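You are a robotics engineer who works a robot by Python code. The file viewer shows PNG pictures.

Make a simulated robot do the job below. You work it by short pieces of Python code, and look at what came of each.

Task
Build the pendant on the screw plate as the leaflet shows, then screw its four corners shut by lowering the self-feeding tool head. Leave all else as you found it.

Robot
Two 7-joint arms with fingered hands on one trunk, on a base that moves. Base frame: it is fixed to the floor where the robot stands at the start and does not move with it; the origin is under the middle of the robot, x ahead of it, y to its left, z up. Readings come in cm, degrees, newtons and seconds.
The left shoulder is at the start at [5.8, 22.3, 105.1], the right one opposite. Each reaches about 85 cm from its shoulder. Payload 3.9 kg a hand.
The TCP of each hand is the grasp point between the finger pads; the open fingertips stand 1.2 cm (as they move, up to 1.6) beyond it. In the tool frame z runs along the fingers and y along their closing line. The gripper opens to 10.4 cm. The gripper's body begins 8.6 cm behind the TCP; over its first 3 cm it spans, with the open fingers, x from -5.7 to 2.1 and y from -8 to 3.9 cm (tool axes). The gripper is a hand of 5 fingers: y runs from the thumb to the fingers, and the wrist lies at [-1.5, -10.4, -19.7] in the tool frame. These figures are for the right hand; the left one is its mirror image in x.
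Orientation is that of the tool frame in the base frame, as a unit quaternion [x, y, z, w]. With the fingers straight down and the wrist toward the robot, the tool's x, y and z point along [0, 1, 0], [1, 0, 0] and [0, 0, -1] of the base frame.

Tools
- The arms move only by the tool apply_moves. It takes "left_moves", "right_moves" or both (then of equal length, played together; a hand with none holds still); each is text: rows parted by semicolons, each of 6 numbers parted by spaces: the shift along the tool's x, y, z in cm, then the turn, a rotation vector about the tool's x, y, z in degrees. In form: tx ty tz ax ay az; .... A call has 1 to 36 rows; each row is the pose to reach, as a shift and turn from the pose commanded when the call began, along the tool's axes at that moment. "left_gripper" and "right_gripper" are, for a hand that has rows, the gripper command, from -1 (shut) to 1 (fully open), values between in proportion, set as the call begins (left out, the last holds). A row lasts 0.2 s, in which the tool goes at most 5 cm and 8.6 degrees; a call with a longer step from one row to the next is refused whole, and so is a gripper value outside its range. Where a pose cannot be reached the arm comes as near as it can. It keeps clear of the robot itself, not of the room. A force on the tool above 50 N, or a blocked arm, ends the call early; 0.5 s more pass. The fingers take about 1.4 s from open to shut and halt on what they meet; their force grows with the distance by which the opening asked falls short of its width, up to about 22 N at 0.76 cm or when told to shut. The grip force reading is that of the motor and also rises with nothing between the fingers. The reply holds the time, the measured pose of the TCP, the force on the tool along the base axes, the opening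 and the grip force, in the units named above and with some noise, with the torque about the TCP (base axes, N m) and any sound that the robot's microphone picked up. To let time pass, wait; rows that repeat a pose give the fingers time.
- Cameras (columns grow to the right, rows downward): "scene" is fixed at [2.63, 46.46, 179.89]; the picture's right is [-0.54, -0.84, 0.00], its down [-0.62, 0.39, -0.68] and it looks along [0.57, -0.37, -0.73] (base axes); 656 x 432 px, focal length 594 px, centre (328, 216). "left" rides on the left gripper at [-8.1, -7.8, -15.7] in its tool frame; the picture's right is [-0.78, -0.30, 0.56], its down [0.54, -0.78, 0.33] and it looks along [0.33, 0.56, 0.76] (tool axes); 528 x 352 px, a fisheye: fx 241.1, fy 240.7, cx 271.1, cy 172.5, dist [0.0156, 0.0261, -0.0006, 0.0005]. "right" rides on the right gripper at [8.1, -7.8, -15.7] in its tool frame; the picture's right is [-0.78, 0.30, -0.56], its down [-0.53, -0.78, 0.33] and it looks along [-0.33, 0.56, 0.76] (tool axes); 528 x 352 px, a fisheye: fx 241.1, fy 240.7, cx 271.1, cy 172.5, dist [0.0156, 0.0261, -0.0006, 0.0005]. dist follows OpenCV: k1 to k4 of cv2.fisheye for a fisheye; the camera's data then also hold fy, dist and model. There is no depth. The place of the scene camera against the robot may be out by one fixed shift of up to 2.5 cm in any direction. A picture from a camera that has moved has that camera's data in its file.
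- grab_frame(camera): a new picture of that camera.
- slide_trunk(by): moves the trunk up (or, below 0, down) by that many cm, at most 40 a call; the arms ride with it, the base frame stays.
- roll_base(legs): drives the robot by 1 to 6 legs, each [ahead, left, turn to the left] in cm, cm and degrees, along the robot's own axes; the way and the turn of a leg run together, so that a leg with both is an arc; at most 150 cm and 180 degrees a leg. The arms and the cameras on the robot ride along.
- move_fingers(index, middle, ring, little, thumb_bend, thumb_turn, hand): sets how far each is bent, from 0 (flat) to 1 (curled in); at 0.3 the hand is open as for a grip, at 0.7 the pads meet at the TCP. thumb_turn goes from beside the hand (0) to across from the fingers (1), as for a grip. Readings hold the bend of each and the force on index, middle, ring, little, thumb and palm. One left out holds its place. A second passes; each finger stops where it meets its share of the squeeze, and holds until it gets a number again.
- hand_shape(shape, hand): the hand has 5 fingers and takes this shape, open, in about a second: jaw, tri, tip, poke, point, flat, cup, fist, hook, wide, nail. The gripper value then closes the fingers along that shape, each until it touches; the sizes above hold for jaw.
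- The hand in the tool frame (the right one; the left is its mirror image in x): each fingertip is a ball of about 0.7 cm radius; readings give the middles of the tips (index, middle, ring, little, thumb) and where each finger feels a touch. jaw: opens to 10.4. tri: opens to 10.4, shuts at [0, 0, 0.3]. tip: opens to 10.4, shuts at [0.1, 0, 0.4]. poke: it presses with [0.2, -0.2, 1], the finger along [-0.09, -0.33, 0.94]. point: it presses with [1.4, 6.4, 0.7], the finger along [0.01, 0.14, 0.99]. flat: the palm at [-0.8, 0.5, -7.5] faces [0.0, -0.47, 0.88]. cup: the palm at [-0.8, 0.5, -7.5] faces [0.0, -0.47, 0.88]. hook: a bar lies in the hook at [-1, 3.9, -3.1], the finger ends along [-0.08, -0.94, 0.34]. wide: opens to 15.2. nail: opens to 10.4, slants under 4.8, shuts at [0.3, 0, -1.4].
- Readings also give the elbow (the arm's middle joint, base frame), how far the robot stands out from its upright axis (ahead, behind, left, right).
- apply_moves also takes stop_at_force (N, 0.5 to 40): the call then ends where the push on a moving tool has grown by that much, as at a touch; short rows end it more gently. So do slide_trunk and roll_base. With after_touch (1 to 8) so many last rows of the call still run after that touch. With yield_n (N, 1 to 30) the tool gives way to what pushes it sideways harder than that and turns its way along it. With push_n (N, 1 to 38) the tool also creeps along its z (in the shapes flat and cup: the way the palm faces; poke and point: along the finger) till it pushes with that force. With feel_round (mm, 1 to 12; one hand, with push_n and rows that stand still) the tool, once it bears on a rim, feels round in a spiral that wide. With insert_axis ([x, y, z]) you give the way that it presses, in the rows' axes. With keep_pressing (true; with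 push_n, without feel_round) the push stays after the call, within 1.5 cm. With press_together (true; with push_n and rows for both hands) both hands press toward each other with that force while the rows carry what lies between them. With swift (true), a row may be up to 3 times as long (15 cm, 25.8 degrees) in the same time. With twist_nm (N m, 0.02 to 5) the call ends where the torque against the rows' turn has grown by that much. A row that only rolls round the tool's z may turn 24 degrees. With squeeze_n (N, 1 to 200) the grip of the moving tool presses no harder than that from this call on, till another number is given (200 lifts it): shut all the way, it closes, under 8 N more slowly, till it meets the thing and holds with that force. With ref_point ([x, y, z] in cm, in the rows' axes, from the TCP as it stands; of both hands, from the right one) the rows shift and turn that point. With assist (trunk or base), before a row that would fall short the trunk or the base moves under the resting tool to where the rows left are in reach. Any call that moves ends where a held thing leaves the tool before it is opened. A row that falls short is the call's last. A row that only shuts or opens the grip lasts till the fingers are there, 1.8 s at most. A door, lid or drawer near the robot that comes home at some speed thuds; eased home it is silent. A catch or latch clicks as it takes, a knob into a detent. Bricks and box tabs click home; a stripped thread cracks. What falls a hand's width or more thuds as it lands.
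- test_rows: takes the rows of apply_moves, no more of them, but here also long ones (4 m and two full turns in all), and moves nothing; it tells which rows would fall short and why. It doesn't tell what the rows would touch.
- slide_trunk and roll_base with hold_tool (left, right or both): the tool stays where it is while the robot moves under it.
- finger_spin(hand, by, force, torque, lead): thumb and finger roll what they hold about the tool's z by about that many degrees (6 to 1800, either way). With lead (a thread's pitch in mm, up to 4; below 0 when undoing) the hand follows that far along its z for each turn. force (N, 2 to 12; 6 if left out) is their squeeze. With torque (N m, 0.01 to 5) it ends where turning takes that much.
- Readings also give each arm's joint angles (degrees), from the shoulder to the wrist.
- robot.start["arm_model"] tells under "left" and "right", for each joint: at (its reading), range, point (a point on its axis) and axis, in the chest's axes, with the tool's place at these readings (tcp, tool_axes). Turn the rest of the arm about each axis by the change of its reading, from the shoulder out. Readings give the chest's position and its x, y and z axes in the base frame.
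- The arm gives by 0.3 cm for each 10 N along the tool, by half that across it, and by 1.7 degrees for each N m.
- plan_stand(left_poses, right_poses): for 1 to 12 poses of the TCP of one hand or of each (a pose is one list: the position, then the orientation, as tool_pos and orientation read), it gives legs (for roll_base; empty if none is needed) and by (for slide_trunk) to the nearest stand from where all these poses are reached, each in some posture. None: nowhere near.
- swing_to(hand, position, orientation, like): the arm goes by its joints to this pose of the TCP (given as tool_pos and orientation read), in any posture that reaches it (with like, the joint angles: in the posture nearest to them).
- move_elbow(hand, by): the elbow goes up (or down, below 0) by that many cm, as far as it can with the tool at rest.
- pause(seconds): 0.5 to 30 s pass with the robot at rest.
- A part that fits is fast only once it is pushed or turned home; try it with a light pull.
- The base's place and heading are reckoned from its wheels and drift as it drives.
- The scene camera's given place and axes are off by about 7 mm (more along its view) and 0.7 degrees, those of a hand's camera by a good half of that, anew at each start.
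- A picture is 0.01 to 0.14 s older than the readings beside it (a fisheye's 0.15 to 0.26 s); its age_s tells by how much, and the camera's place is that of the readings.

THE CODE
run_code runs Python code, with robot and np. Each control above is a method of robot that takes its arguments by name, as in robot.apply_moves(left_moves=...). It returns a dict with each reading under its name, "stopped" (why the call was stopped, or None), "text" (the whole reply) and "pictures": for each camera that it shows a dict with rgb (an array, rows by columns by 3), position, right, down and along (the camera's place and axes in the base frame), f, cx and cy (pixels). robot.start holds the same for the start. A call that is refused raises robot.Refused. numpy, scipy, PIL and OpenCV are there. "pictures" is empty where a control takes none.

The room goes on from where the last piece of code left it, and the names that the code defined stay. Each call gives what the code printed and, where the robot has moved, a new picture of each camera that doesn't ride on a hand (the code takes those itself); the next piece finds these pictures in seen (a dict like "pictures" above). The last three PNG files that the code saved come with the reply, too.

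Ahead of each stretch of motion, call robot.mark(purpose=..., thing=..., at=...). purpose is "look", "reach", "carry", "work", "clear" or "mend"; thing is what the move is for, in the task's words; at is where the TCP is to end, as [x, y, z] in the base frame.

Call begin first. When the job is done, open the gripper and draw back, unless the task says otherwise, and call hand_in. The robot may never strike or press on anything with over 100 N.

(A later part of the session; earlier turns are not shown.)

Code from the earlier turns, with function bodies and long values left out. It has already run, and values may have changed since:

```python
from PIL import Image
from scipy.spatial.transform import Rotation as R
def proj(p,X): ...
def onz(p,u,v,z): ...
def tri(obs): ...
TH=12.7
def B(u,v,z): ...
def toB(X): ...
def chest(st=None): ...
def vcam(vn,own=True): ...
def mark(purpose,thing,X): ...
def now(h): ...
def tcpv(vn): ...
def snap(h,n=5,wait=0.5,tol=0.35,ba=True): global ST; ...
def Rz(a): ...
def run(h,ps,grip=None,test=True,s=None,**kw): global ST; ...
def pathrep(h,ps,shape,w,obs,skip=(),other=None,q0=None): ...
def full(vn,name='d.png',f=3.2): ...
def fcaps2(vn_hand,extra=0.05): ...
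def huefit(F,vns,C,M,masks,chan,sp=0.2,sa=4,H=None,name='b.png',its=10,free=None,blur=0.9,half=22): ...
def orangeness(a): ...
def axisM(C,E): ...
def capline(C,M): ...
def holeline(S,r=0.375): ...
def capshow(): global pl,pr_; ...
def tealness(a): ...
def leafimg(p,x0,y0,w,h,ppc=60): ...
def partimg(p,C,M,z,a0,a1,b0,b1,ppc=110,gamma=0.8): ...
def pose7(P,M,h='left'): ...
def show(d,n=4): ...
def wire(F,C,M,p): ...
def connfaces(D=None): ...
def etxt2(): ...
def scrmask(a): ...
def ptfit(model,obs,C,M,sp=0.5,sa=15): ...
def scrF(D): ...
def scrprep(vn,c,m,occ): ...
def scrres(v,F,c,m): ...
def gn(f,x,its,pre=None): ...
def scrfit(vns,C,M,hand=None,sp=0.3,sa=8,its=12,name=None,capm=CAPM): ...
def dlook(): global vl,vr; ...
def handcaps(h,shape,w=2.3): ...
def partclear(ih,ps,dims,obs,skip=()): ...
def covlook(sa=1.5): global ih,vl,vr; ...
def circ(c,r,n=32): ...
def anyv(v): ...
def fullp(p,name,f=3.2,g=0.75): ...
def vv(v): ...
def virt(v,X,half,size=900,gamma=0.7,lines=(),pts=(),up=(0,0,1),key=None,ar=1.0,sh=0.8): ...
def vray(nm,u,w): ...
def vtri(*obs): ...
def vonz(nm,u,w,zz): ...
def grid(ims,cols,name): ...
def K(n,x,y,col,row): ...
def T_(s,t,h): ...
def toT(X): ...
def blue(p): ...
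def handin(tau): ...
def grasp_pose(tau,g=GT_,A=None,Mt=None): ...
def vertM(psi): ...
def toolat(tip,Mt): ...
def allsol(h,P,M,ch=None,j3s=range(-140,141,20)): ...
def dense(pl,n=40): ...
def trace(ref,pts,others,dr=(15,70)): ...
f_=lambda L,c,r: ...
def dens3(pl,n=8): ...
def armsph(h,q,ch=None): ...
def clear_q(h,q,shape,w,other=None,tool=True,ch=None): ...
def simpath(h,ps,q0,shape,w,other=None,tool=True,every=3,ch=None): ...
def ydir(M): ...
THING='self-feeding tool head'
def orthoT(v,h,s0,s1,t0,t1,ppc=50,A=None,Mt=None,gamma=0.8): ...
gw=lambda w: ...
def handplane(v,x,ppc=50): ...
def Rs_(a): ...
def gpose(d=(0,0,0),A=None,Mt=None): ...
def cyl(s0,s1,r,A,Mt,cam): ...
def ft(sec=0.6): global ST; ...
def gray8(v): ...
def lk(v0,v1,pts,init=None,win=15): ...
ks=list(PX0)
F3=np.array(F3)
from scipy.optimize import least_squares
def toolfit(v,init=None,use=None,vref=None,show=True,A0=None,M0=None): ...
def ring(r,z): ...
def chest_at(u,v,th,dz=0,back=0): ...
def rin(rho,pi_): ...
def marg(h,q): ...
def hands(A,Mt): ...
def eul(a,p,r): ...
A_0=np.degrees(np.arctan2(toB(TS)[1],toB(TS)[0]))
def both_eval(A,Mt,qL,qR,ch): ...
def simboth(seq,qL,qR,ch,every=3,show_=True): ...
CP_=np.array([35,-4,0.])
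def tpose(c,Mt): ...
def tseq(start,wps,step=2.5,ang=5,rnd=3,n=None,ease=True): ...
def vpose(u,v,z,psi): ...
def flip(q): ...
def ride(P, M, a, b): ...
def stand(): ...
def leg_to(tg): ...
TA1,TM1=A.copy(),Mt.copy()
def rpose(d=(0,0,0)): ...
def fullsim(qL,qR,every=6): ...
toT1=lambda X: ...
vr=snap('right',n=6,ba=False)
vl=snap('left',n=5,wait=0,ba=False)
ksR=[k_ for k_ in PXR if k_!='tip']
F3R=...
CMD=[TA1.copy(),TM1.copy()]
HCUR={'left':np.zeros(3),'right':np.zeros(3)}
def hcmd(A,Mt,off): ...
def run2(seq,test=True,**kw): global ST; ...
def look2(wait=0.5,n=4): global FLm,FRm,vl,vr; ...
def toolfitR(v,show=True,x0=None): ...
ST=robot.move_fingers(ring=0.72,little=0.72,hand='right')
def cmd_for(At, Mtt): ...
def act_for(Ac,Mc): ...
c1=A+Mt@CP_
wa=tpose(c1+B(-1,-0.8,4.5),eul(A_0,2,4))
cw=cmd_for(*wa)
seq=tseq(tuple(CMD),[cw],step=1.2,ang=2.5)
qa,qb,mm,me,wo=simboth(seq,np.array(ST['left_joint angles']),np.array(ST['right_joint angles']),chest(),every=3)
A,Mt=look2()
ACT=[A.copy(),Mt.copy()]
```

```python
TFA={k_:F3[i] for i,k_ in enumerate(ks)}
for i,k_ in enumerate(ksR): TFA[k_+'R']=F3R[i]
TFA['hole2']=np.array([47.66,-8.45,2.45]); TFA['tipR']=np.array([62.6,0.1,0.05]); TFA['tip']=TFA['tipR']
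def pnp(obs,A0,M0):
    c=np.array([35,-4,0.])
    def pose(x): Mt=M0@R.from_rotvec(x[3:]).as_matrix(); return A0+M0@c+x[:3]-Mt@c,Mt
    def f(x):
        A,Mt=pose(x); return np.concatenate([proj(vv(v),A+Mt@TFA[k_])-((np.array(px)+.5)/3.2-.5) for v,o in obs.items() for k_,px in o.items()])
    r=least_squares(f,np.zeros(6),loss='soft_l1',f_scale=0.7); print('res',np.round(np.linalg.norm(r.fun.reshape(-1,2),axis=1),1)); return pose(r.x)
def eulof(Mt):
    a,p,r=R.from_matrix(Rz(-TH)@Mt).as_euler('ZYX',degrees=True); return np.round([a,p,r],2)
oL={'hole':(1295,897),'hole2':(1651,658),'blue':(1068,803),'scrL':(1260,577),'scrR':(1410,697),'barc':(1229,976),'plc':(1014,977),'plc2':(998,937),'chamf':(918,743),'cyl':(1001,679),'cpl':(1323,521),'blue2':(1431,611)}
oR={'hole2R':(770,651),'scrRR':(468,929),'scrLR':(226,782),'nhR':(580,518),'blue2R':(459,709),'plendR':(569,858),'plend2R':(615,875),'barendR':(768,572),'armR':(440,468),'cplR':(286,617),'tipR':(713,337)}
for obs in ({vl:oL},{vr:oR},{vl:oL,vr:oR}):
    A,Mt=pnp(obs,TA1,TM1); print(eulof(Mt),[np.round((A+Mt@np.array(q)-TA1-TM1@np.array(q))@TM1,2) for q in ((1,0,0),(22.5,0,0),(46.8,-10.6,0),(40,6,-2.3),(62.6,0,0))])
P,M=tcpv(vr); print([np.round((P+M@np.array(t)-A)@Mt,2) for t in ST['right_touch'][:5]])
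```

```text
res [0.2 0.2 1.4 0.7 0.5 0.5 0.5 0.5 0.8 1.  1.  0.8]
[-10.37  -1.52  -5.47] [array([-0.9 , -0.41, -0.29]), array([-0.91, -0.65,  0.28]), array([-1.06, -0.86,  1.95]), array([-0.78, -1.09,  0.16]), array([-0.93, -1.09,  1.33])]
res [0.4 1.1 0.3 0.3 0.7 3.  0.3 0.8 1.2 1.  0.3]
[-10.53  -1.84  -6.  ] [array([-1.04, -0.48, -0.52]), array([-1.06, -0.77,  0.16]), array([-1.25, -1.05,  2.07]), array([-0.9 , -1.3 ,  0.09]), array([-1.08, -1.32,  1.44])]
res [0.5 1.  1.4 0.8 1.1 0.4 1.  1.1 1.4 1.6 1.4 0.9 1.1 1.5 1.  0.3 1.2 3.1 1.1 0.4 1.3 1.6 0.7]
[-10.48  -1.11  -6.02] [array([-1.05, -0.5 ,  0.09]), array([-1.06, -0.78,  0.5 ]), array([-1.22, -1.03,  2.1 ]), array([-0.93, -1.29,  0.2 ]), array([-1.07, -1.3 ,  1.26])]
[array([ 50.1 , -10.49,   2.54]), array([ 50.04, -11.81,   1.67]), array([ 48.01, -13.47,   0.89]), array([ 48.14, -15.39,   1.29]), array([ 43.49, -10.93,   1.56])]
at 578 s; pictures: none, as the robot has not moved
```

```python
s=now('right'); P,M=s
mark('mend',THING,P-[0,0,2.2])
Rr=lambda f:R.from_rotvec(np.radians(5.0*f)*TM1[:,0]).as_matrix()
run('right',[(P+[0,0,-2.2*f]+TM1[:,1]*(-0.25*f),Rr(0.0)@M) for f in (0.12,0.35,0.6,0.82,0.95,1.0)],s=s); print(etxt2())
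vr=snap('right',n=5,ba=False); vl=snap('left',n=5,wait=0,ba=False); print(toB(ST['right_mean force']),ST['right_finger forces'])
full(vl,'a.png'); full(vr,'b.png')
```

```text
right t 579.4 B [110.    34.92  85.23] yaw -9.9 zax [ 0.18  0.39 -0.9 ] F [ 2.11 -5.19 -9.4 ] T [0.23 0.18 0.37] w 6.17 gf 23.4 ff [10.2, 5.4, 3.0, 6.1, 21.8, 0.0]
   q [100.6, 35.1, -99.1, 56.8, -125.4, 49.0, -89.0] elbow [ 77.45   3.87 105.24] tips [0.38, 3.49, 0.43] [-0.01, -4.2, 0.28] stopped: None
[]
None
R243 landmarks 0 TCP [110.06  34.96  85.33] yaw -9.80 zax [0.1773, 0.3924] VD None F [ 1.41 -3.29 -8.5 ] w 6.17
L244 landmarks 0 TCP [88.23 50.15 89.81] yaw 79.99 zax [0.6, 0.1963] VD None F [-0.03 -0.61 -0.6 ] w 0.02
[ 1.44 -3.37 -8.52] [10.2, 5.2, 2.8, 5.4, 21.7, 0.1]
at 586 s; pictures: scene, a.png, b.png
```

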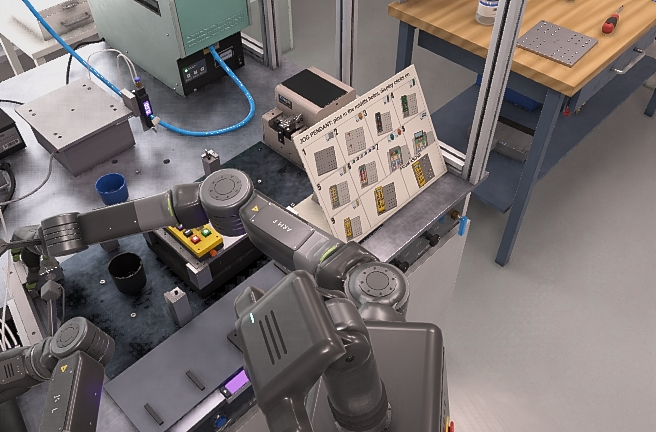

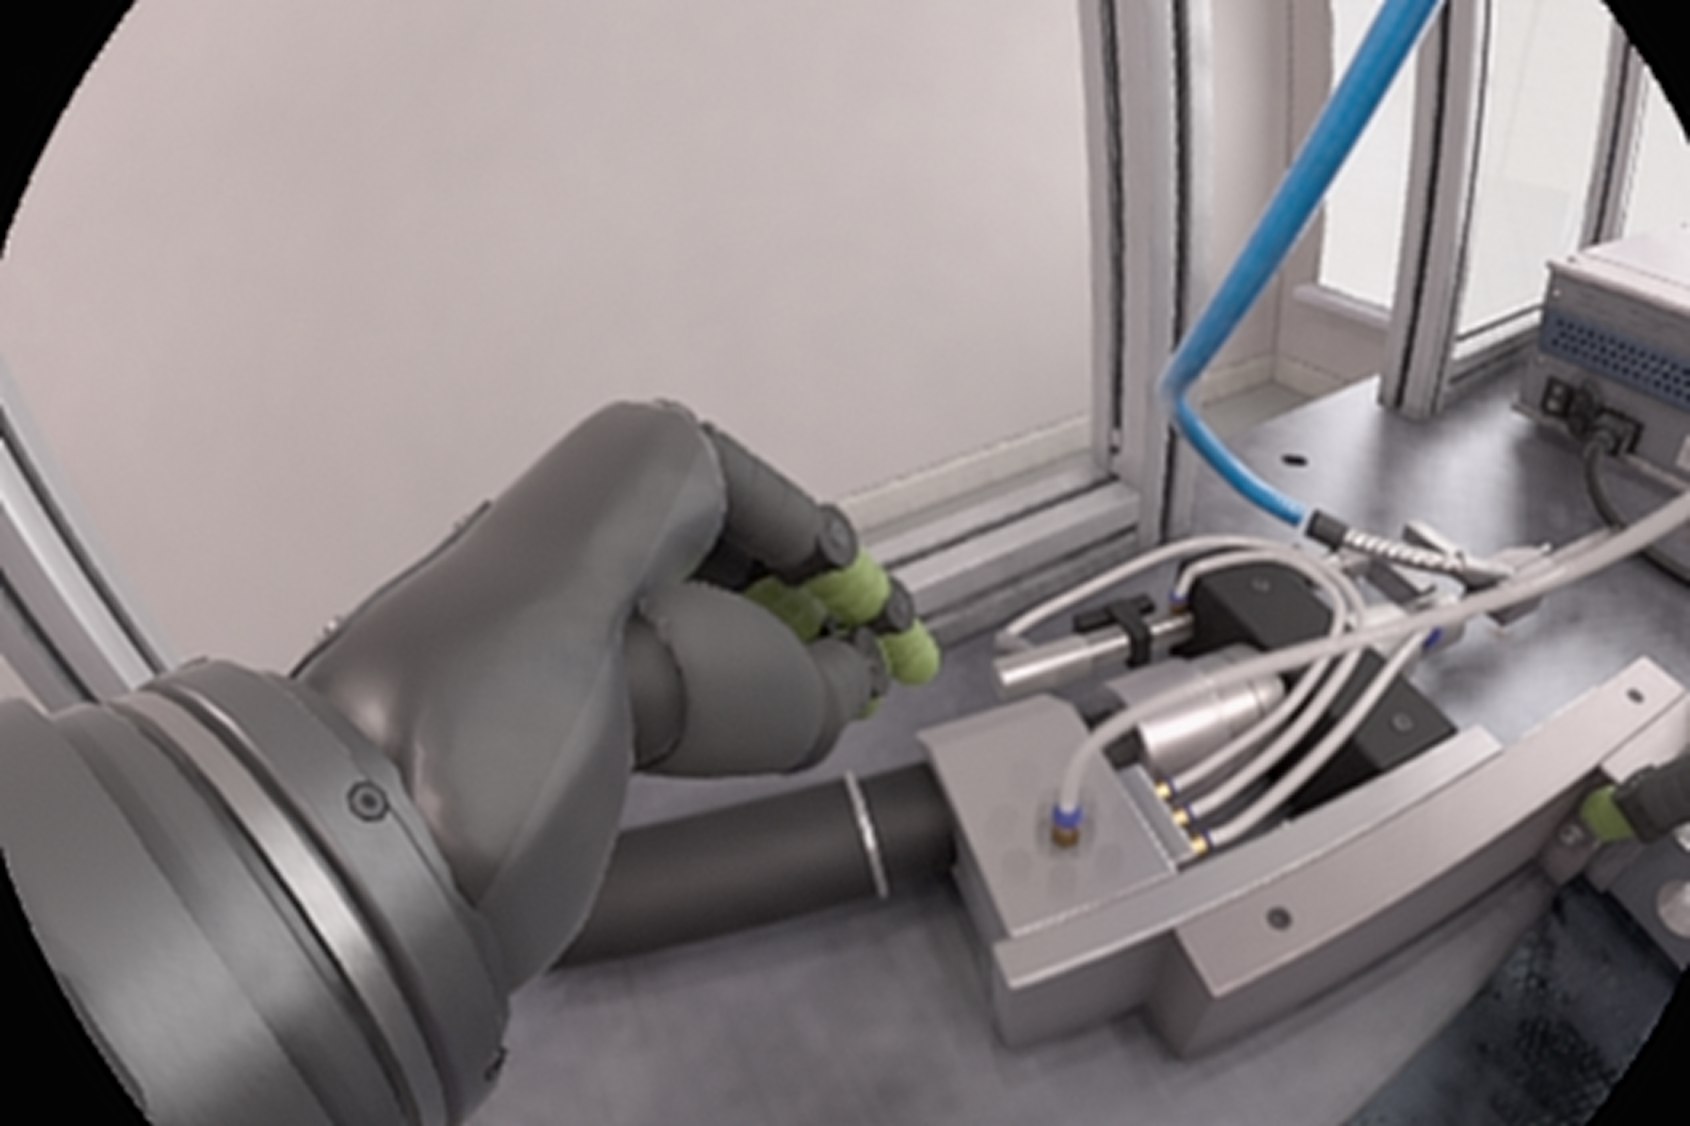

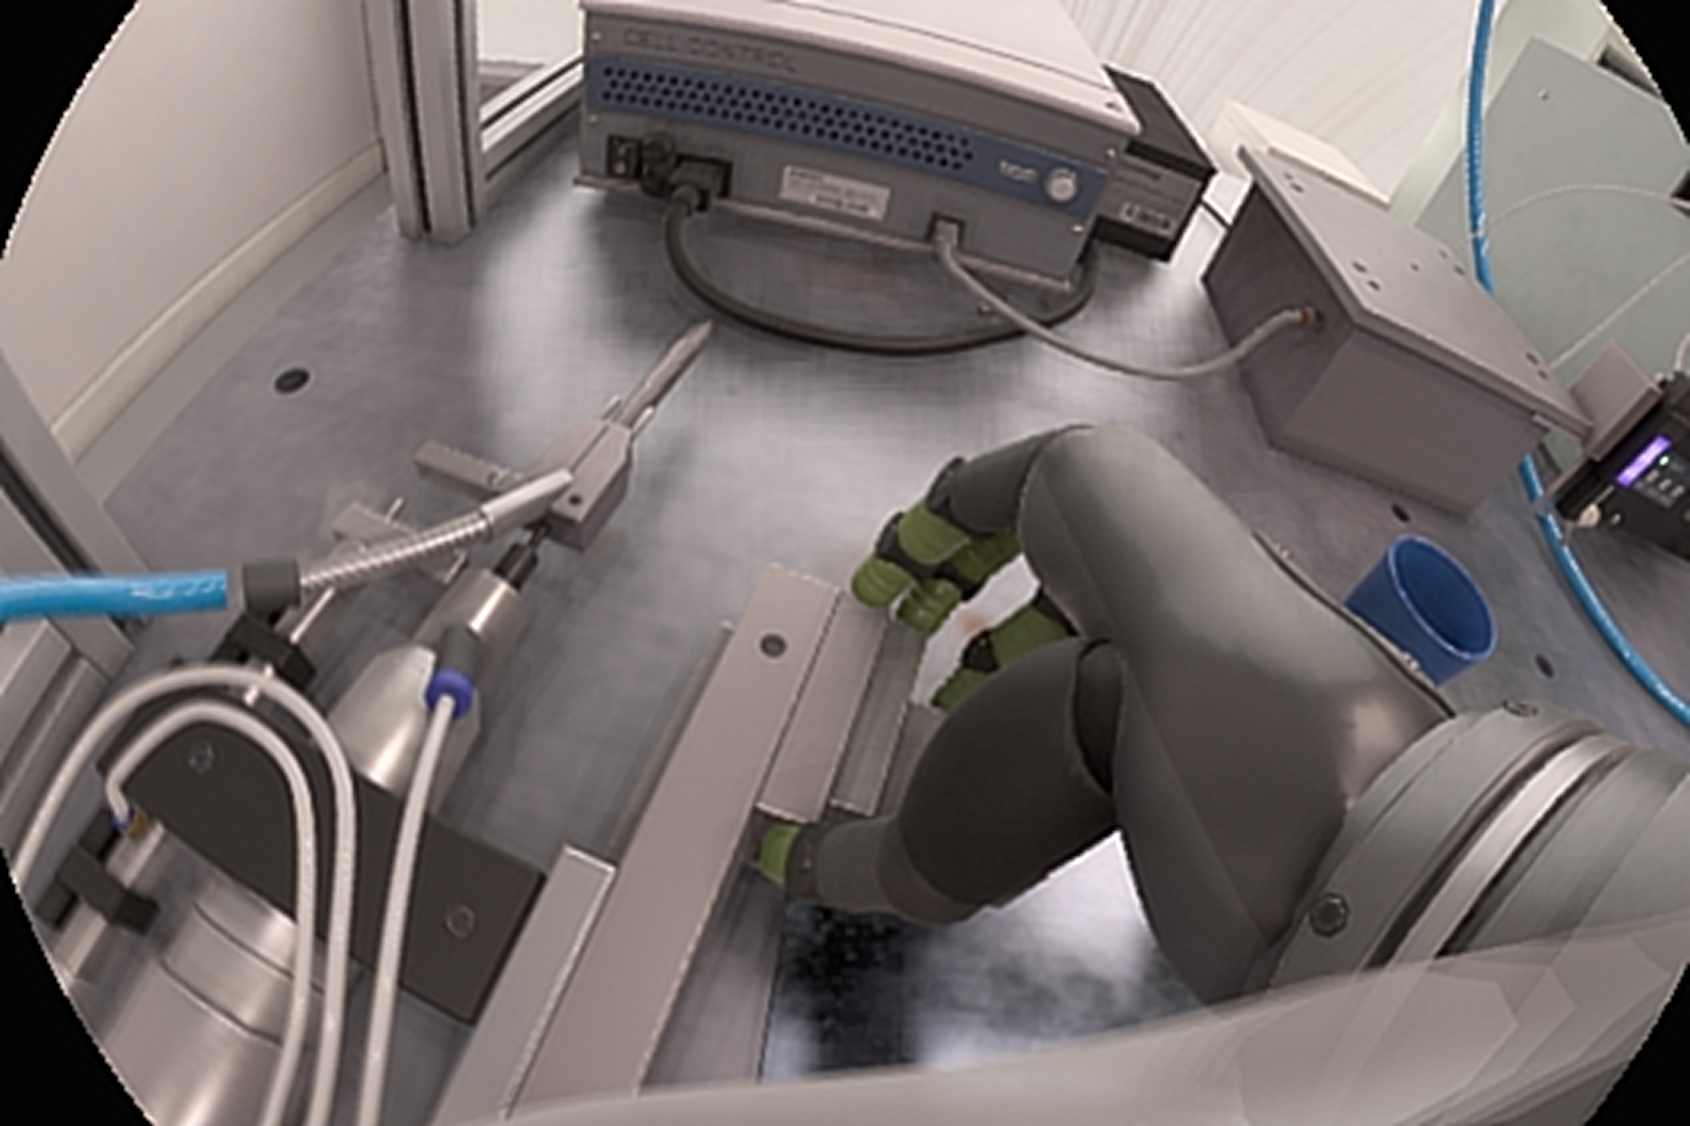

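```python
oL={'hole':(1279,917),'hole2':(1635,695),'blue':(1067,815),'scrL':(1262,583),'scrR':(1400,720),'barc':(1217,996),'plc':(1011,989),'plc2':(994,944),'chamf':(918,735),'cyl':(1001,672),'cpl':(1326,527)}
oR={'hole2R':(773,645),'scrRR':(460,919),'scrLR':(201,758),'nhR':(574,499),'blue2R':(450,692),'plendR':(567,847),'plend2R':(614,868),'barendR':(773,564),'armR':(428,442),'cplR':(272,585),'tipR':(712,321)}
A,Mt=pnp({vl:oL,vr:oR},TA1,TM1); print(eulof(Mt),[np.round((A+Mt@np.array(q)-TA1-TM1@np.array(q))@TM1,2) for q in ((1,0,0),(22.5,0,0),(46.8,-10.6,0),(40,6,-2.3),(62.6,0,0))])
TA2,TM2=A.copy(),Mt.copy()
px=lambda x,y:((x+.5)/3.2-.5,(y+.5)/3.2-.5)
for nm,a,b in (('estop',(1120,955),(890,1000)),('rot',(780,1020),(630,1067))):
    X,res=tri([(vcam('L157'),*px(*a)),(vcam('L70'),*px(*b))]); print(nm,toB(X),res)
for v,pts in (('L157',((560,1024),(800,1003),(1200,920),(1500,790))),('L1',((1150,1110),(1350,1030),(1600,900)))):
    print(v,[toB(onz(vcam(v),*px(*p_),80.35)) for p_ in pts])
print('tray corners',[toB(onz(vcam('L157'),*px(*p_),81.1)) for p_ in ((843,442),(925,880))],'lamp end',toB(onz(vcam('L157'),*px(1523,700),81.2)))
Image.fromarray(np.hstack([orthoT('L55',-2.4,0,30,-14,16,32,B(50,50,82.75),Rz(TH)),orthoT('L60',-2.4,0,30,-14,16,32,B(50,50,82.75),Rz(TH))])).save('a.png')
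Image.fromarray(np.hstack([orthoT('L1',-2.4,0,30,-24,16,32,B(50,50,82.75),Rz(TH)),orthoT('L157',-2.4,0,30,-24,16,32,B(50,50,82.75),Rz(TH))])).save('b.png')
```

```text
res [1.3 0.7 1.6 0.9 1.6 0.7 1.  1.2 0.7 1.5 1.2 0.3 1.9 1.6 0.9 1.3 1.5 0.6 1.7 0.2 1.5 1.5]
[-11.19  -0.04  -0.91] [array([-0.93,  0.14,  0.19]), array([-0.94, -0.41,  0.19]), array([-1.21, -1.02,  0.39]), array([-0.79, -0.89,  0.09]), array([-0.95, -1.42,  0.2 ])]
estop [60.44 36.57 69.76] [array([-0. , -0.2]), array([0. , 0.2])]
rot [60.5  52.19 70.39] [array([ 0.1, -0.4]), array([-0. ,  0.4])]
L157 [array([60.78, 54.69, 80.35]), array([60.74, 42.67, 80.35]), array([60.55, 31.33, 80.35]), array([60.82, 24.31, 80.35])]
L1 [array([60.7 , 45.16, 80.35]), array([60.72, 37.24, 80.35]), array([60.46, 27.56, 80.35])]
tray corners [array([77.98, 37.56, 81.1 ]), array([63.25, 37.52, 81.1 ])] lamp end [62.22 23.28 81.2 ]
at 586 s; pictures: a.png, b.png
```

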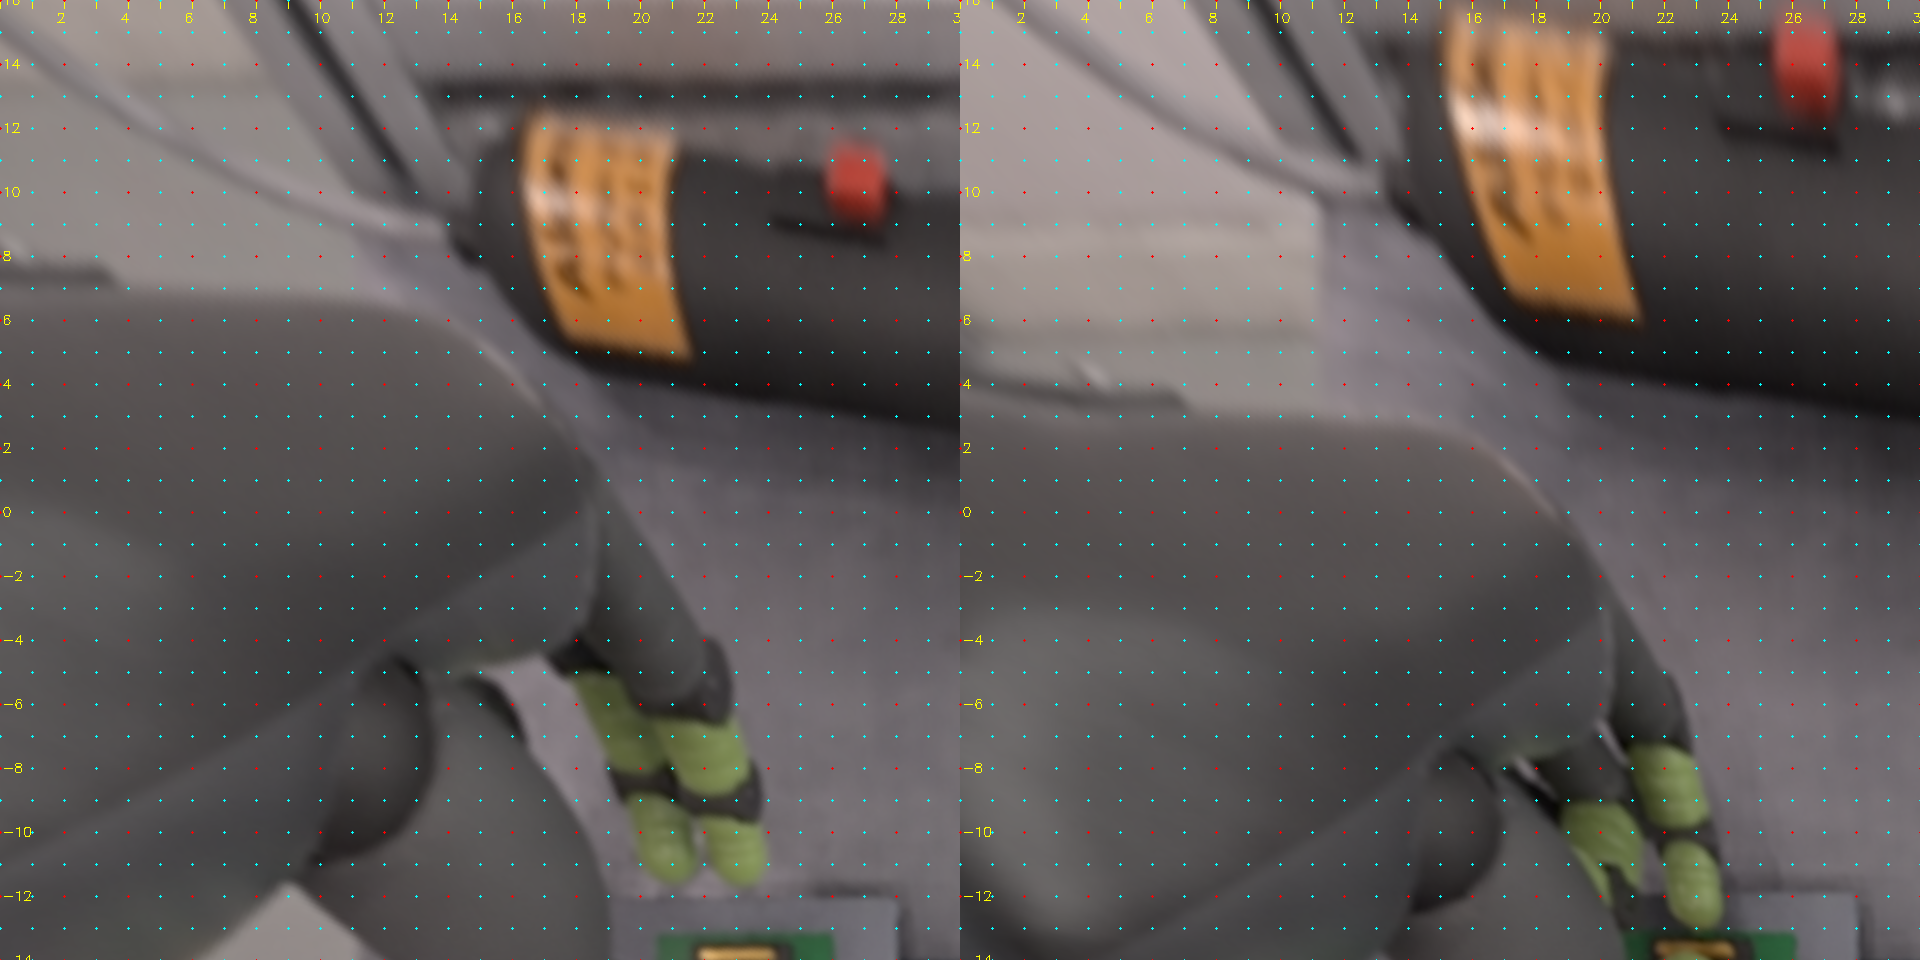

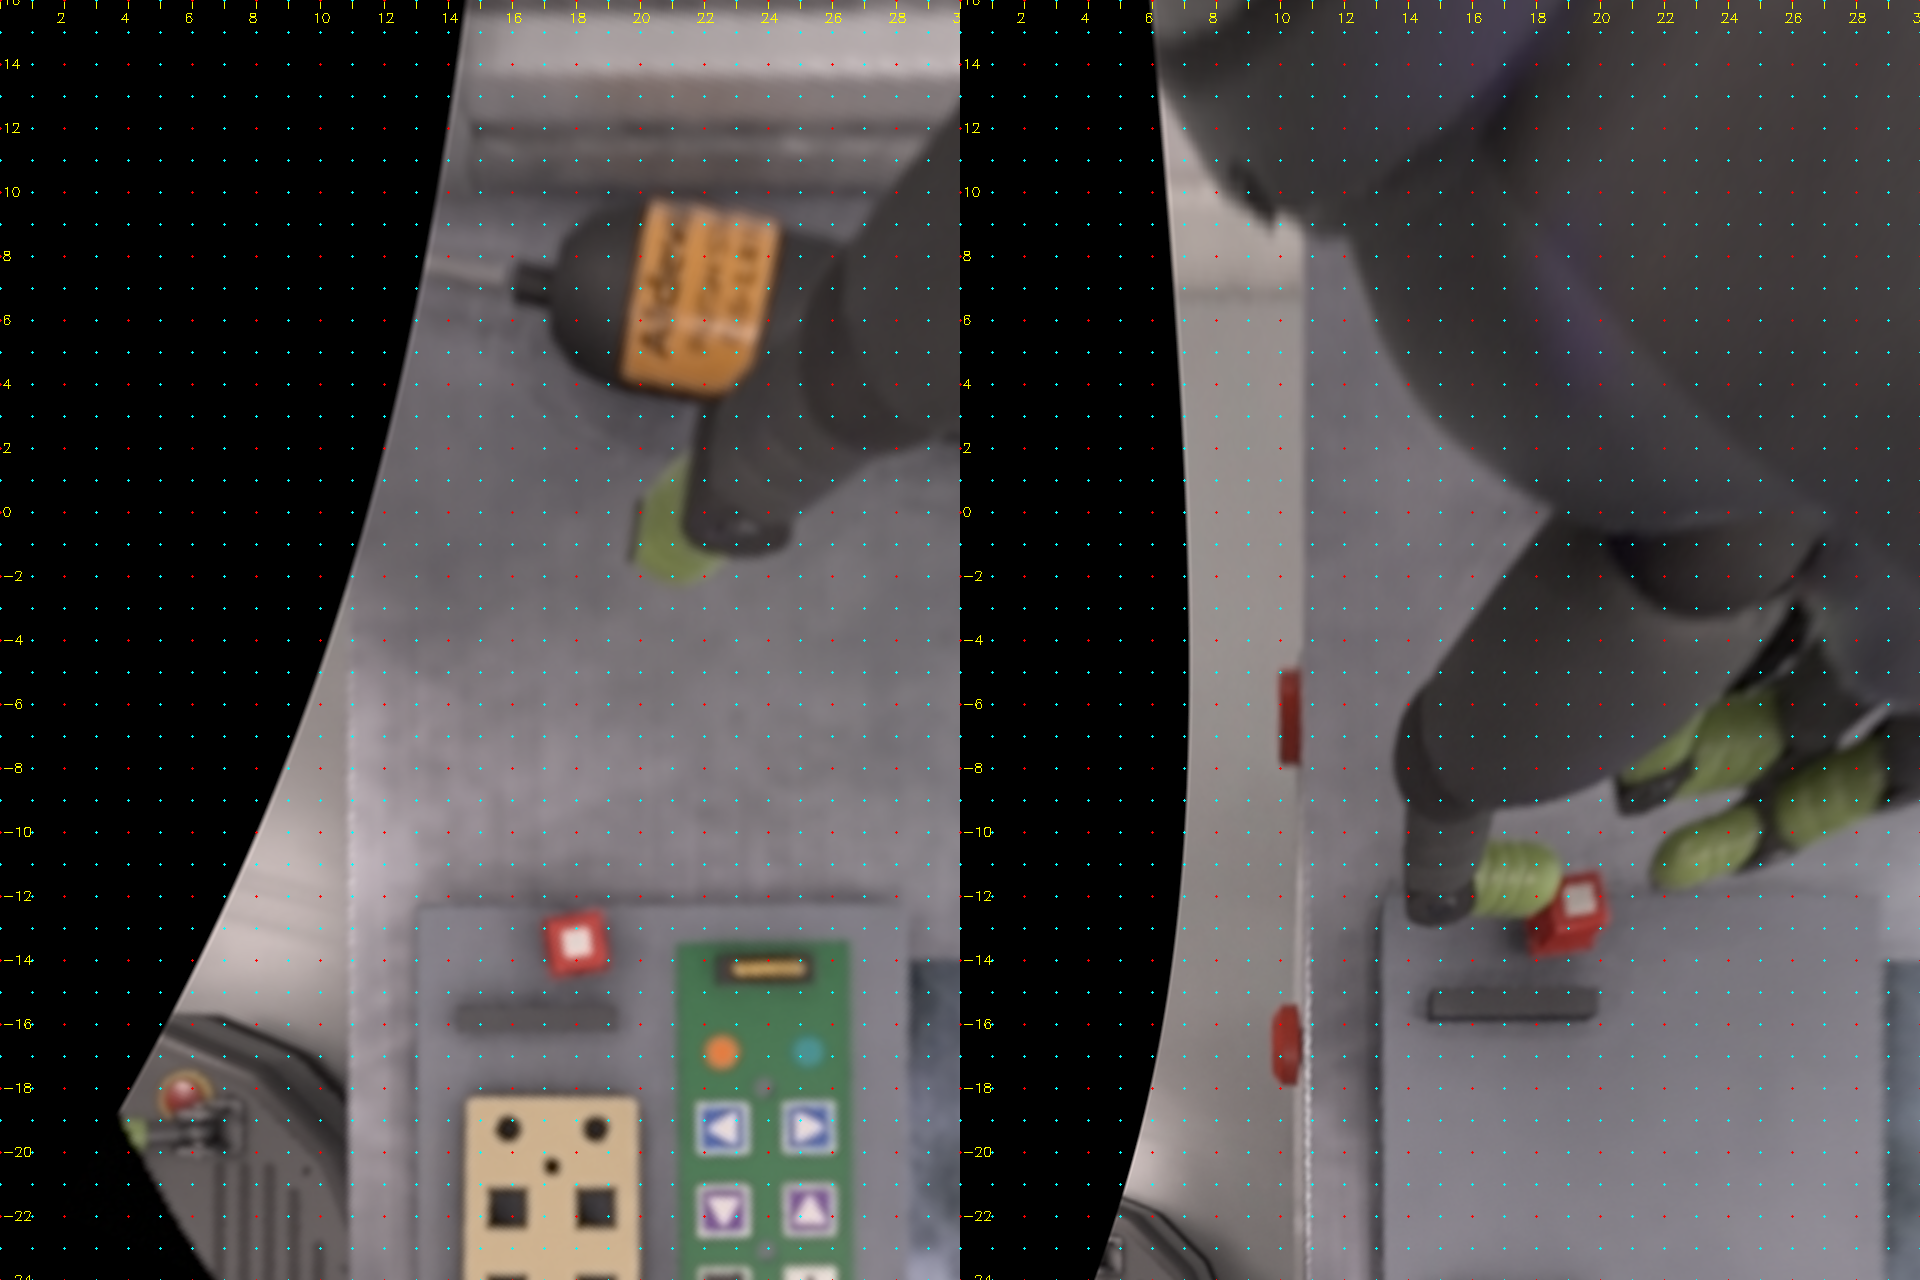

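```python
import inspect
from PIL import Image
for cam in ['scene','left','right']:
    p=robot.grab_frame(camera=cam)
    pic=p['pictures'][cam] if 'pictures' in p else p
    im=Image.fromarray(pic['rgb']); im=im.resize((im.width*2,im.height*2),Image.LANCZOS); im.save(f'cur_{cam}.png')
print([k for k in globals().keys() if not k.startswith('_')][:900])
```

```text
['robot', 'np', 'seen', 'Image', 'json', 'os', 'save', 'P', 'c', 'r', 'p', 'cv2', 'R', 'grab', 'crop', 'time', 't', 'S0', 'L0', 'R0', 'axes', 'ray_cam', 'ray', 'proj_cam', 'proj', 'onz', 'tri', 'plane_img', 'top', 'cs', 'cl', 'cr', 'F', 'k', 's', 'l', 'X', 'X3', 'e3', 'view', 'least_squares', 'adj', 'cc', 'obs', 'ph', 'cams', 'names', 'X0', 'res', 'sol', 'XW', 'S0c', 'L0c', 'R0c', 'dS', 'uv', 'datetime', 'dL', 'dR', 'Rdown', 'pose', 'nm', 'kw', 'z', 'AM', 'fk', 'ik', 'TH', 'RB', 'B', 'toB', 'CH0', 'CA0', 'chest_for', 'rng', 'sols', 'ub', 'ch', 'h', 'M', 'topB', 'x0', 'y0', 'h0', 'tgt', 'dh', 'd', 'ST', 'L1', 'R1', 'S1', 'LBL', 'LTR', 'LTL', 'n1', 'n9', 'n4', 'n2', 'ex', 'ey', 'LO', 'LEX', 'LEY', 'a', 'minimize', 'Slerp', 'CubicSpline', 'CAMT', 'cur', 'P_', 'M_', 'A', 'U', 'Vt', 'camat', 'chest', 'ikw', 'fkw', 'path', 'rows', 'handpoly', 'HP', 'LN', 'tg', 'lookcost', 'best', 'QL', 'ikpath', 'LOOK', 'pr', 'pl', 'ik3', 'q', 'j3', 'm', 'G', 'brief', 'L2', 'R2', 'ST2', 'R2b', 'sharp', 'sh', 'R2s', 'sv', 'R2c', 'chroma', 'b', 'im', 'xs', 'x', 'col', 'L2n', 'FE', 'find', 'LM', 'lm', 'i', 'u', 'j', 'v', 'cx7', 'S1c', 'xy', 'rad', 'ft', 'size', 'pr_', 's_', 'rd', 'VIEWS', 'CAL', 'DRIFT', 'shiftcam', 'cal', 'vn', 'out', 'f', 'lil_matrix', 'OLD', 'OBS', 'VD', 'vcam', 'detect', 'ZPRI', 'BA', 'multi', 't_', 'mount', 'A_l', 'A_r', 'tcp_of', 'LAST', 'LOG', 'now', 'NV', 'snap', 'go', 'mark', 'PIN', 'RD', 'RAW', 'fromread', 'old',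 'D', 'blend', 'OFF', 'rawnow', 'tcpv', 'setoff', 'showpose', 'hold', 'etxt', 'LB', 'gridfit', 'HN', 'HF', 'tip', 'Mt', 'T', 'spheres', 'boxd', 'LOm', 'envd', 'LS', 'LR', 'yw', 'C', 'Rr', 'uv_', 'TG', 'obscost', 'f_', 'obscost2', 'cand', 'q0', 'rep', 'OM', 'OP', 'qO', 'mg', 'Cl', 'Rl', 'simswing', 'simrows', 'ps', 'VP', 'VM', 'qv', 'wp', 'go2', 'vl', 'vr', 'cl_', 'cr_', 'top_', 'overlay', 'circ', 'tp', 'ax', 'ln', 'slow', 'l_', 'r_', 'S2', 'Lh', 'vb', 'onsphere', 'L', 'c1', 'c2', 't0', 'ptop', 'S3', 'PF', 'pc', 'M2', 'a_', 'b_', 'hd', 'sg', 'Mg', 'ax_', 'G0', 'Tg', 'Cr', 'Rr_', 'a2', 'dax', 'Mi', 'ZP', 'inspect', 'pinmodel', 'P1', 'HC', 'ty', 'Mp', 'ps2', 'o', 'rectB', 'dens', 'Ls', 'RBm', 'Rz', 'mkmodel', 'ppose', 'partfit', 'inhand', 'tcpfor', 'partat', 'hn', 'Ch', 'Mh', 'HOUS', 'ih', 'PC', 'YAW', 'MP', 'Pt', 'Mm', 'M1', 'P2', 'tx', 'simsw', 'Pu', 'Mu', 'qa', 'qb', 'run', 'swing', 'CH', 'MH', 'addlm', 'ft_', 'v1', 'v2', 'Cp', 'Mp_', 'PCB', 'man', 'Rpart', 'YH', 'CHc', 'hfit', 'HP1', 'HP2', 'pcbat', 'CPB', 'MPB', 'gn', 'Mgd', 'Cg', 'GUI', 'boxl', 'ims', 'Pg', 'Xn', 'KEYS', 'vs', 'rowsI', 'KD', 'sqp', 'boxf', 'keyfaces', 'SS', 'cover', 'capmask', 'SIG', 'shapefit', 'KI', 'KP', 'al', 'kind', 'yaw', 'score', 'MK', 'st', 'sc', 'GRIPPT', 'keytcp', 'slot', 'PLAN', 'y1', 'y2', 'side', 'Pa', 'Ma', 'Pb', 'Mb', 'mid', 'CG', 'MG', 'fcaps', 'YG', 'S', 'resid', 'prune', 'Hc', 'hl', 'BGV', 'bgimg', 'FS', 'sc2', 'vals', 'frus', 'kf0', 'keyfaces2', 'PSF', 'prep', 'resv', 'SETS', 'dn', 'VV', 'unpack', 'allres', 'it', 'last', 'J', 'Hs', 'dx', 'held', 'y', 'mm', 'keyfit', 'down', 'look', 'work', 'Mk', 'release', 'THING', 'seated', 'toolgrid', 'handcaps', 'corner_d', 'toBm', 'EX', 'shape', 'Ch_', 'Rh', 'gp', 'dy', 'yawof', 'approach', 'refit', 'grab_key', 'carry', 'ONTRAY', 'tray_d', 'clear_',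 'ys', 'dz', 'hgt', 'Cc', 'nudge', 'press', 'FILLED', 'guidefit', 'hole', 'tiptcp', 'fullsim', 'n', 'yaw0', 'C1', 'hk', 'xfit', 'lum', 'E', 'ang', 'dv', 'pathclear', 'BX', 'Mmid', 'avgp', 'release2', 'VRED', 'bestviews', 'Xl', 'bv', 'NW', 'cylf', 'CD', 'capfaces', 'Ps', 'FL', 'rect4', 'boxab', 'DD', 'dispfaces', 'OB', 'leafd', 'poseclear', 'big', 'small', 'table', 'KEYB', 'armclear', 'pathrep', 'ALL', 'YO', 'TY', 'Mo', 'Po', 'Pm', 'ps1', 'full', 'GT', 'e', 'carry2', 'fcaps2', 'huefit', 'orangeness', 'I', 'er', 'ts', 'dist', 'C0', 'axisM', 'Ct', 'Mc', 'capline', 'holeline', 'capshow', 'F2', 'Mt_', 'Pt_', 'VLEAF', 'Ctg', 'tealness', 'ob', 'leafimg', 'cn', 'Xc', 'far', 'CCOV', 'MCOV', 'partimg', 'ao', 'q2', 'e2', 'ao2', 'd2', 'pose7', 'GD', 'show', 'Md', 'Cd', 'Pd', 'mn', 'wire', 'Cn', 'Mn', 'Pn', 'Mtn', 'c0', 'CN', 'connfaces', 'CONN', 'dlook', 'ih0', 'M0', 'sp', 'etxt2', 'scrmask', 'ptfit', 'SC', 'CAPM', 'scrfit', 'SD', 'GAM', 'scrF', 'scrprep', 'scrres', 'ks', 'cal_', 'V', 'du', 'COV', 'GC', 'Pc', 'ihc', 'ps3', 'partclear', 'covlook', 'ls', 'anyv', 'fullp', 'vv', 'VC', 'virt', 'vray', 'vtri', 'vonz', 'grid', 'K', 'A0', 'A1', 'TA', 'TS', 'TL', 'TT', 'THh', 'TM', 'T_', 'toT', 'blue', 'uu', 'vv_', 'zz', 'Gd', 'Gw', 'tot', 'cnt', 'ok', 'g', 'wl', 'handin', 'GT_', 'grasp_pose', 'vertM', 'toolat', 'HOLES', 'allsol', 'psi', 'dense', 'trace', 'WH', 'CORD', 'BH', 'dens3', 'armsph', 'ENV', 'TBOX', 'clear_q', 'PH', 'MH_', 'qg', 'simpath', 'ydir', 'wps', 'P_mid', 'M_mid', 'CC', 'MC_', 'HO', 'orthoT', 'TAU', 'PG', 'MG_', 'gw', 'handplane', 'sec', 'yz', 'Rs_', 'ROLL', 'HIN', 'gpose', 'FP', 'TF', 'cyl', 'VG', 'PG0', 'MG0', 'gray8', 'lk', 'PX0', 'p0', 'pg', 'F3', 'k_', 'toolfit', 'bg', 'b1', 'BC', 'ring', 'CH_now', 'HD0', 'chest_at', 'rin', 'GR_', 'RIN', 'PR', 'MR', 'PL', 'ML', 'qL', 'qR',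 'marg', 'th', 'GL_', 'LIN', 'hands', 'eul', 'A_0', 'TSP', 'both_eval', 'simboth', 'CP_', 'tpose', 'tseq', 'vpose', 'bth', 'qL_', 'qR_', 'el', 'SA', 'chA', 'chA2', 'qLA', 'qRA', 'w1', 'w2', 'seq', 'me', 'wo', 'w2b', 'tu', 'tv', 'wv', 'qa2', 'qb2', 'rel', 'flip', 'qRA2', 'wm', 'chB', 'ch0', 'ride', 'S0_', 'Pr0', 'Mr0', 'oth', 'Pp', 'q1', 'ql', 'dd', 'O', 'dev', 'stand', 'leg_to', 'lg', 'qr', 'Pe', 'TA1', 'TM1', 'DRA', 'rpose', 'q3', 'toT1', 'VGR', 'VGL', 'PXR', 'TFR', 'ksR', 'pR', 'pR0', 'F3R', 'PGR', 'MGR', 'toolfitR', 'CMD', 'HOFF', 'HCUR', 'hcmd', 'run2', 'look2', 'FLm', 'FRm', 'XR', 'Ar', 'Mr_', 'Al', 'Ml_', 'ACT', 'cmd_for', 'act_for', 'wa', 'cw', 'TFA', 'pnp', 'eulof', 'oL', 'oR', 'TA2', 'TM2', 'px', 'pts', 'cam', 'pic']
at 587 s; pictures: cur_scene.png, cur_left.png, cur_right.png
```

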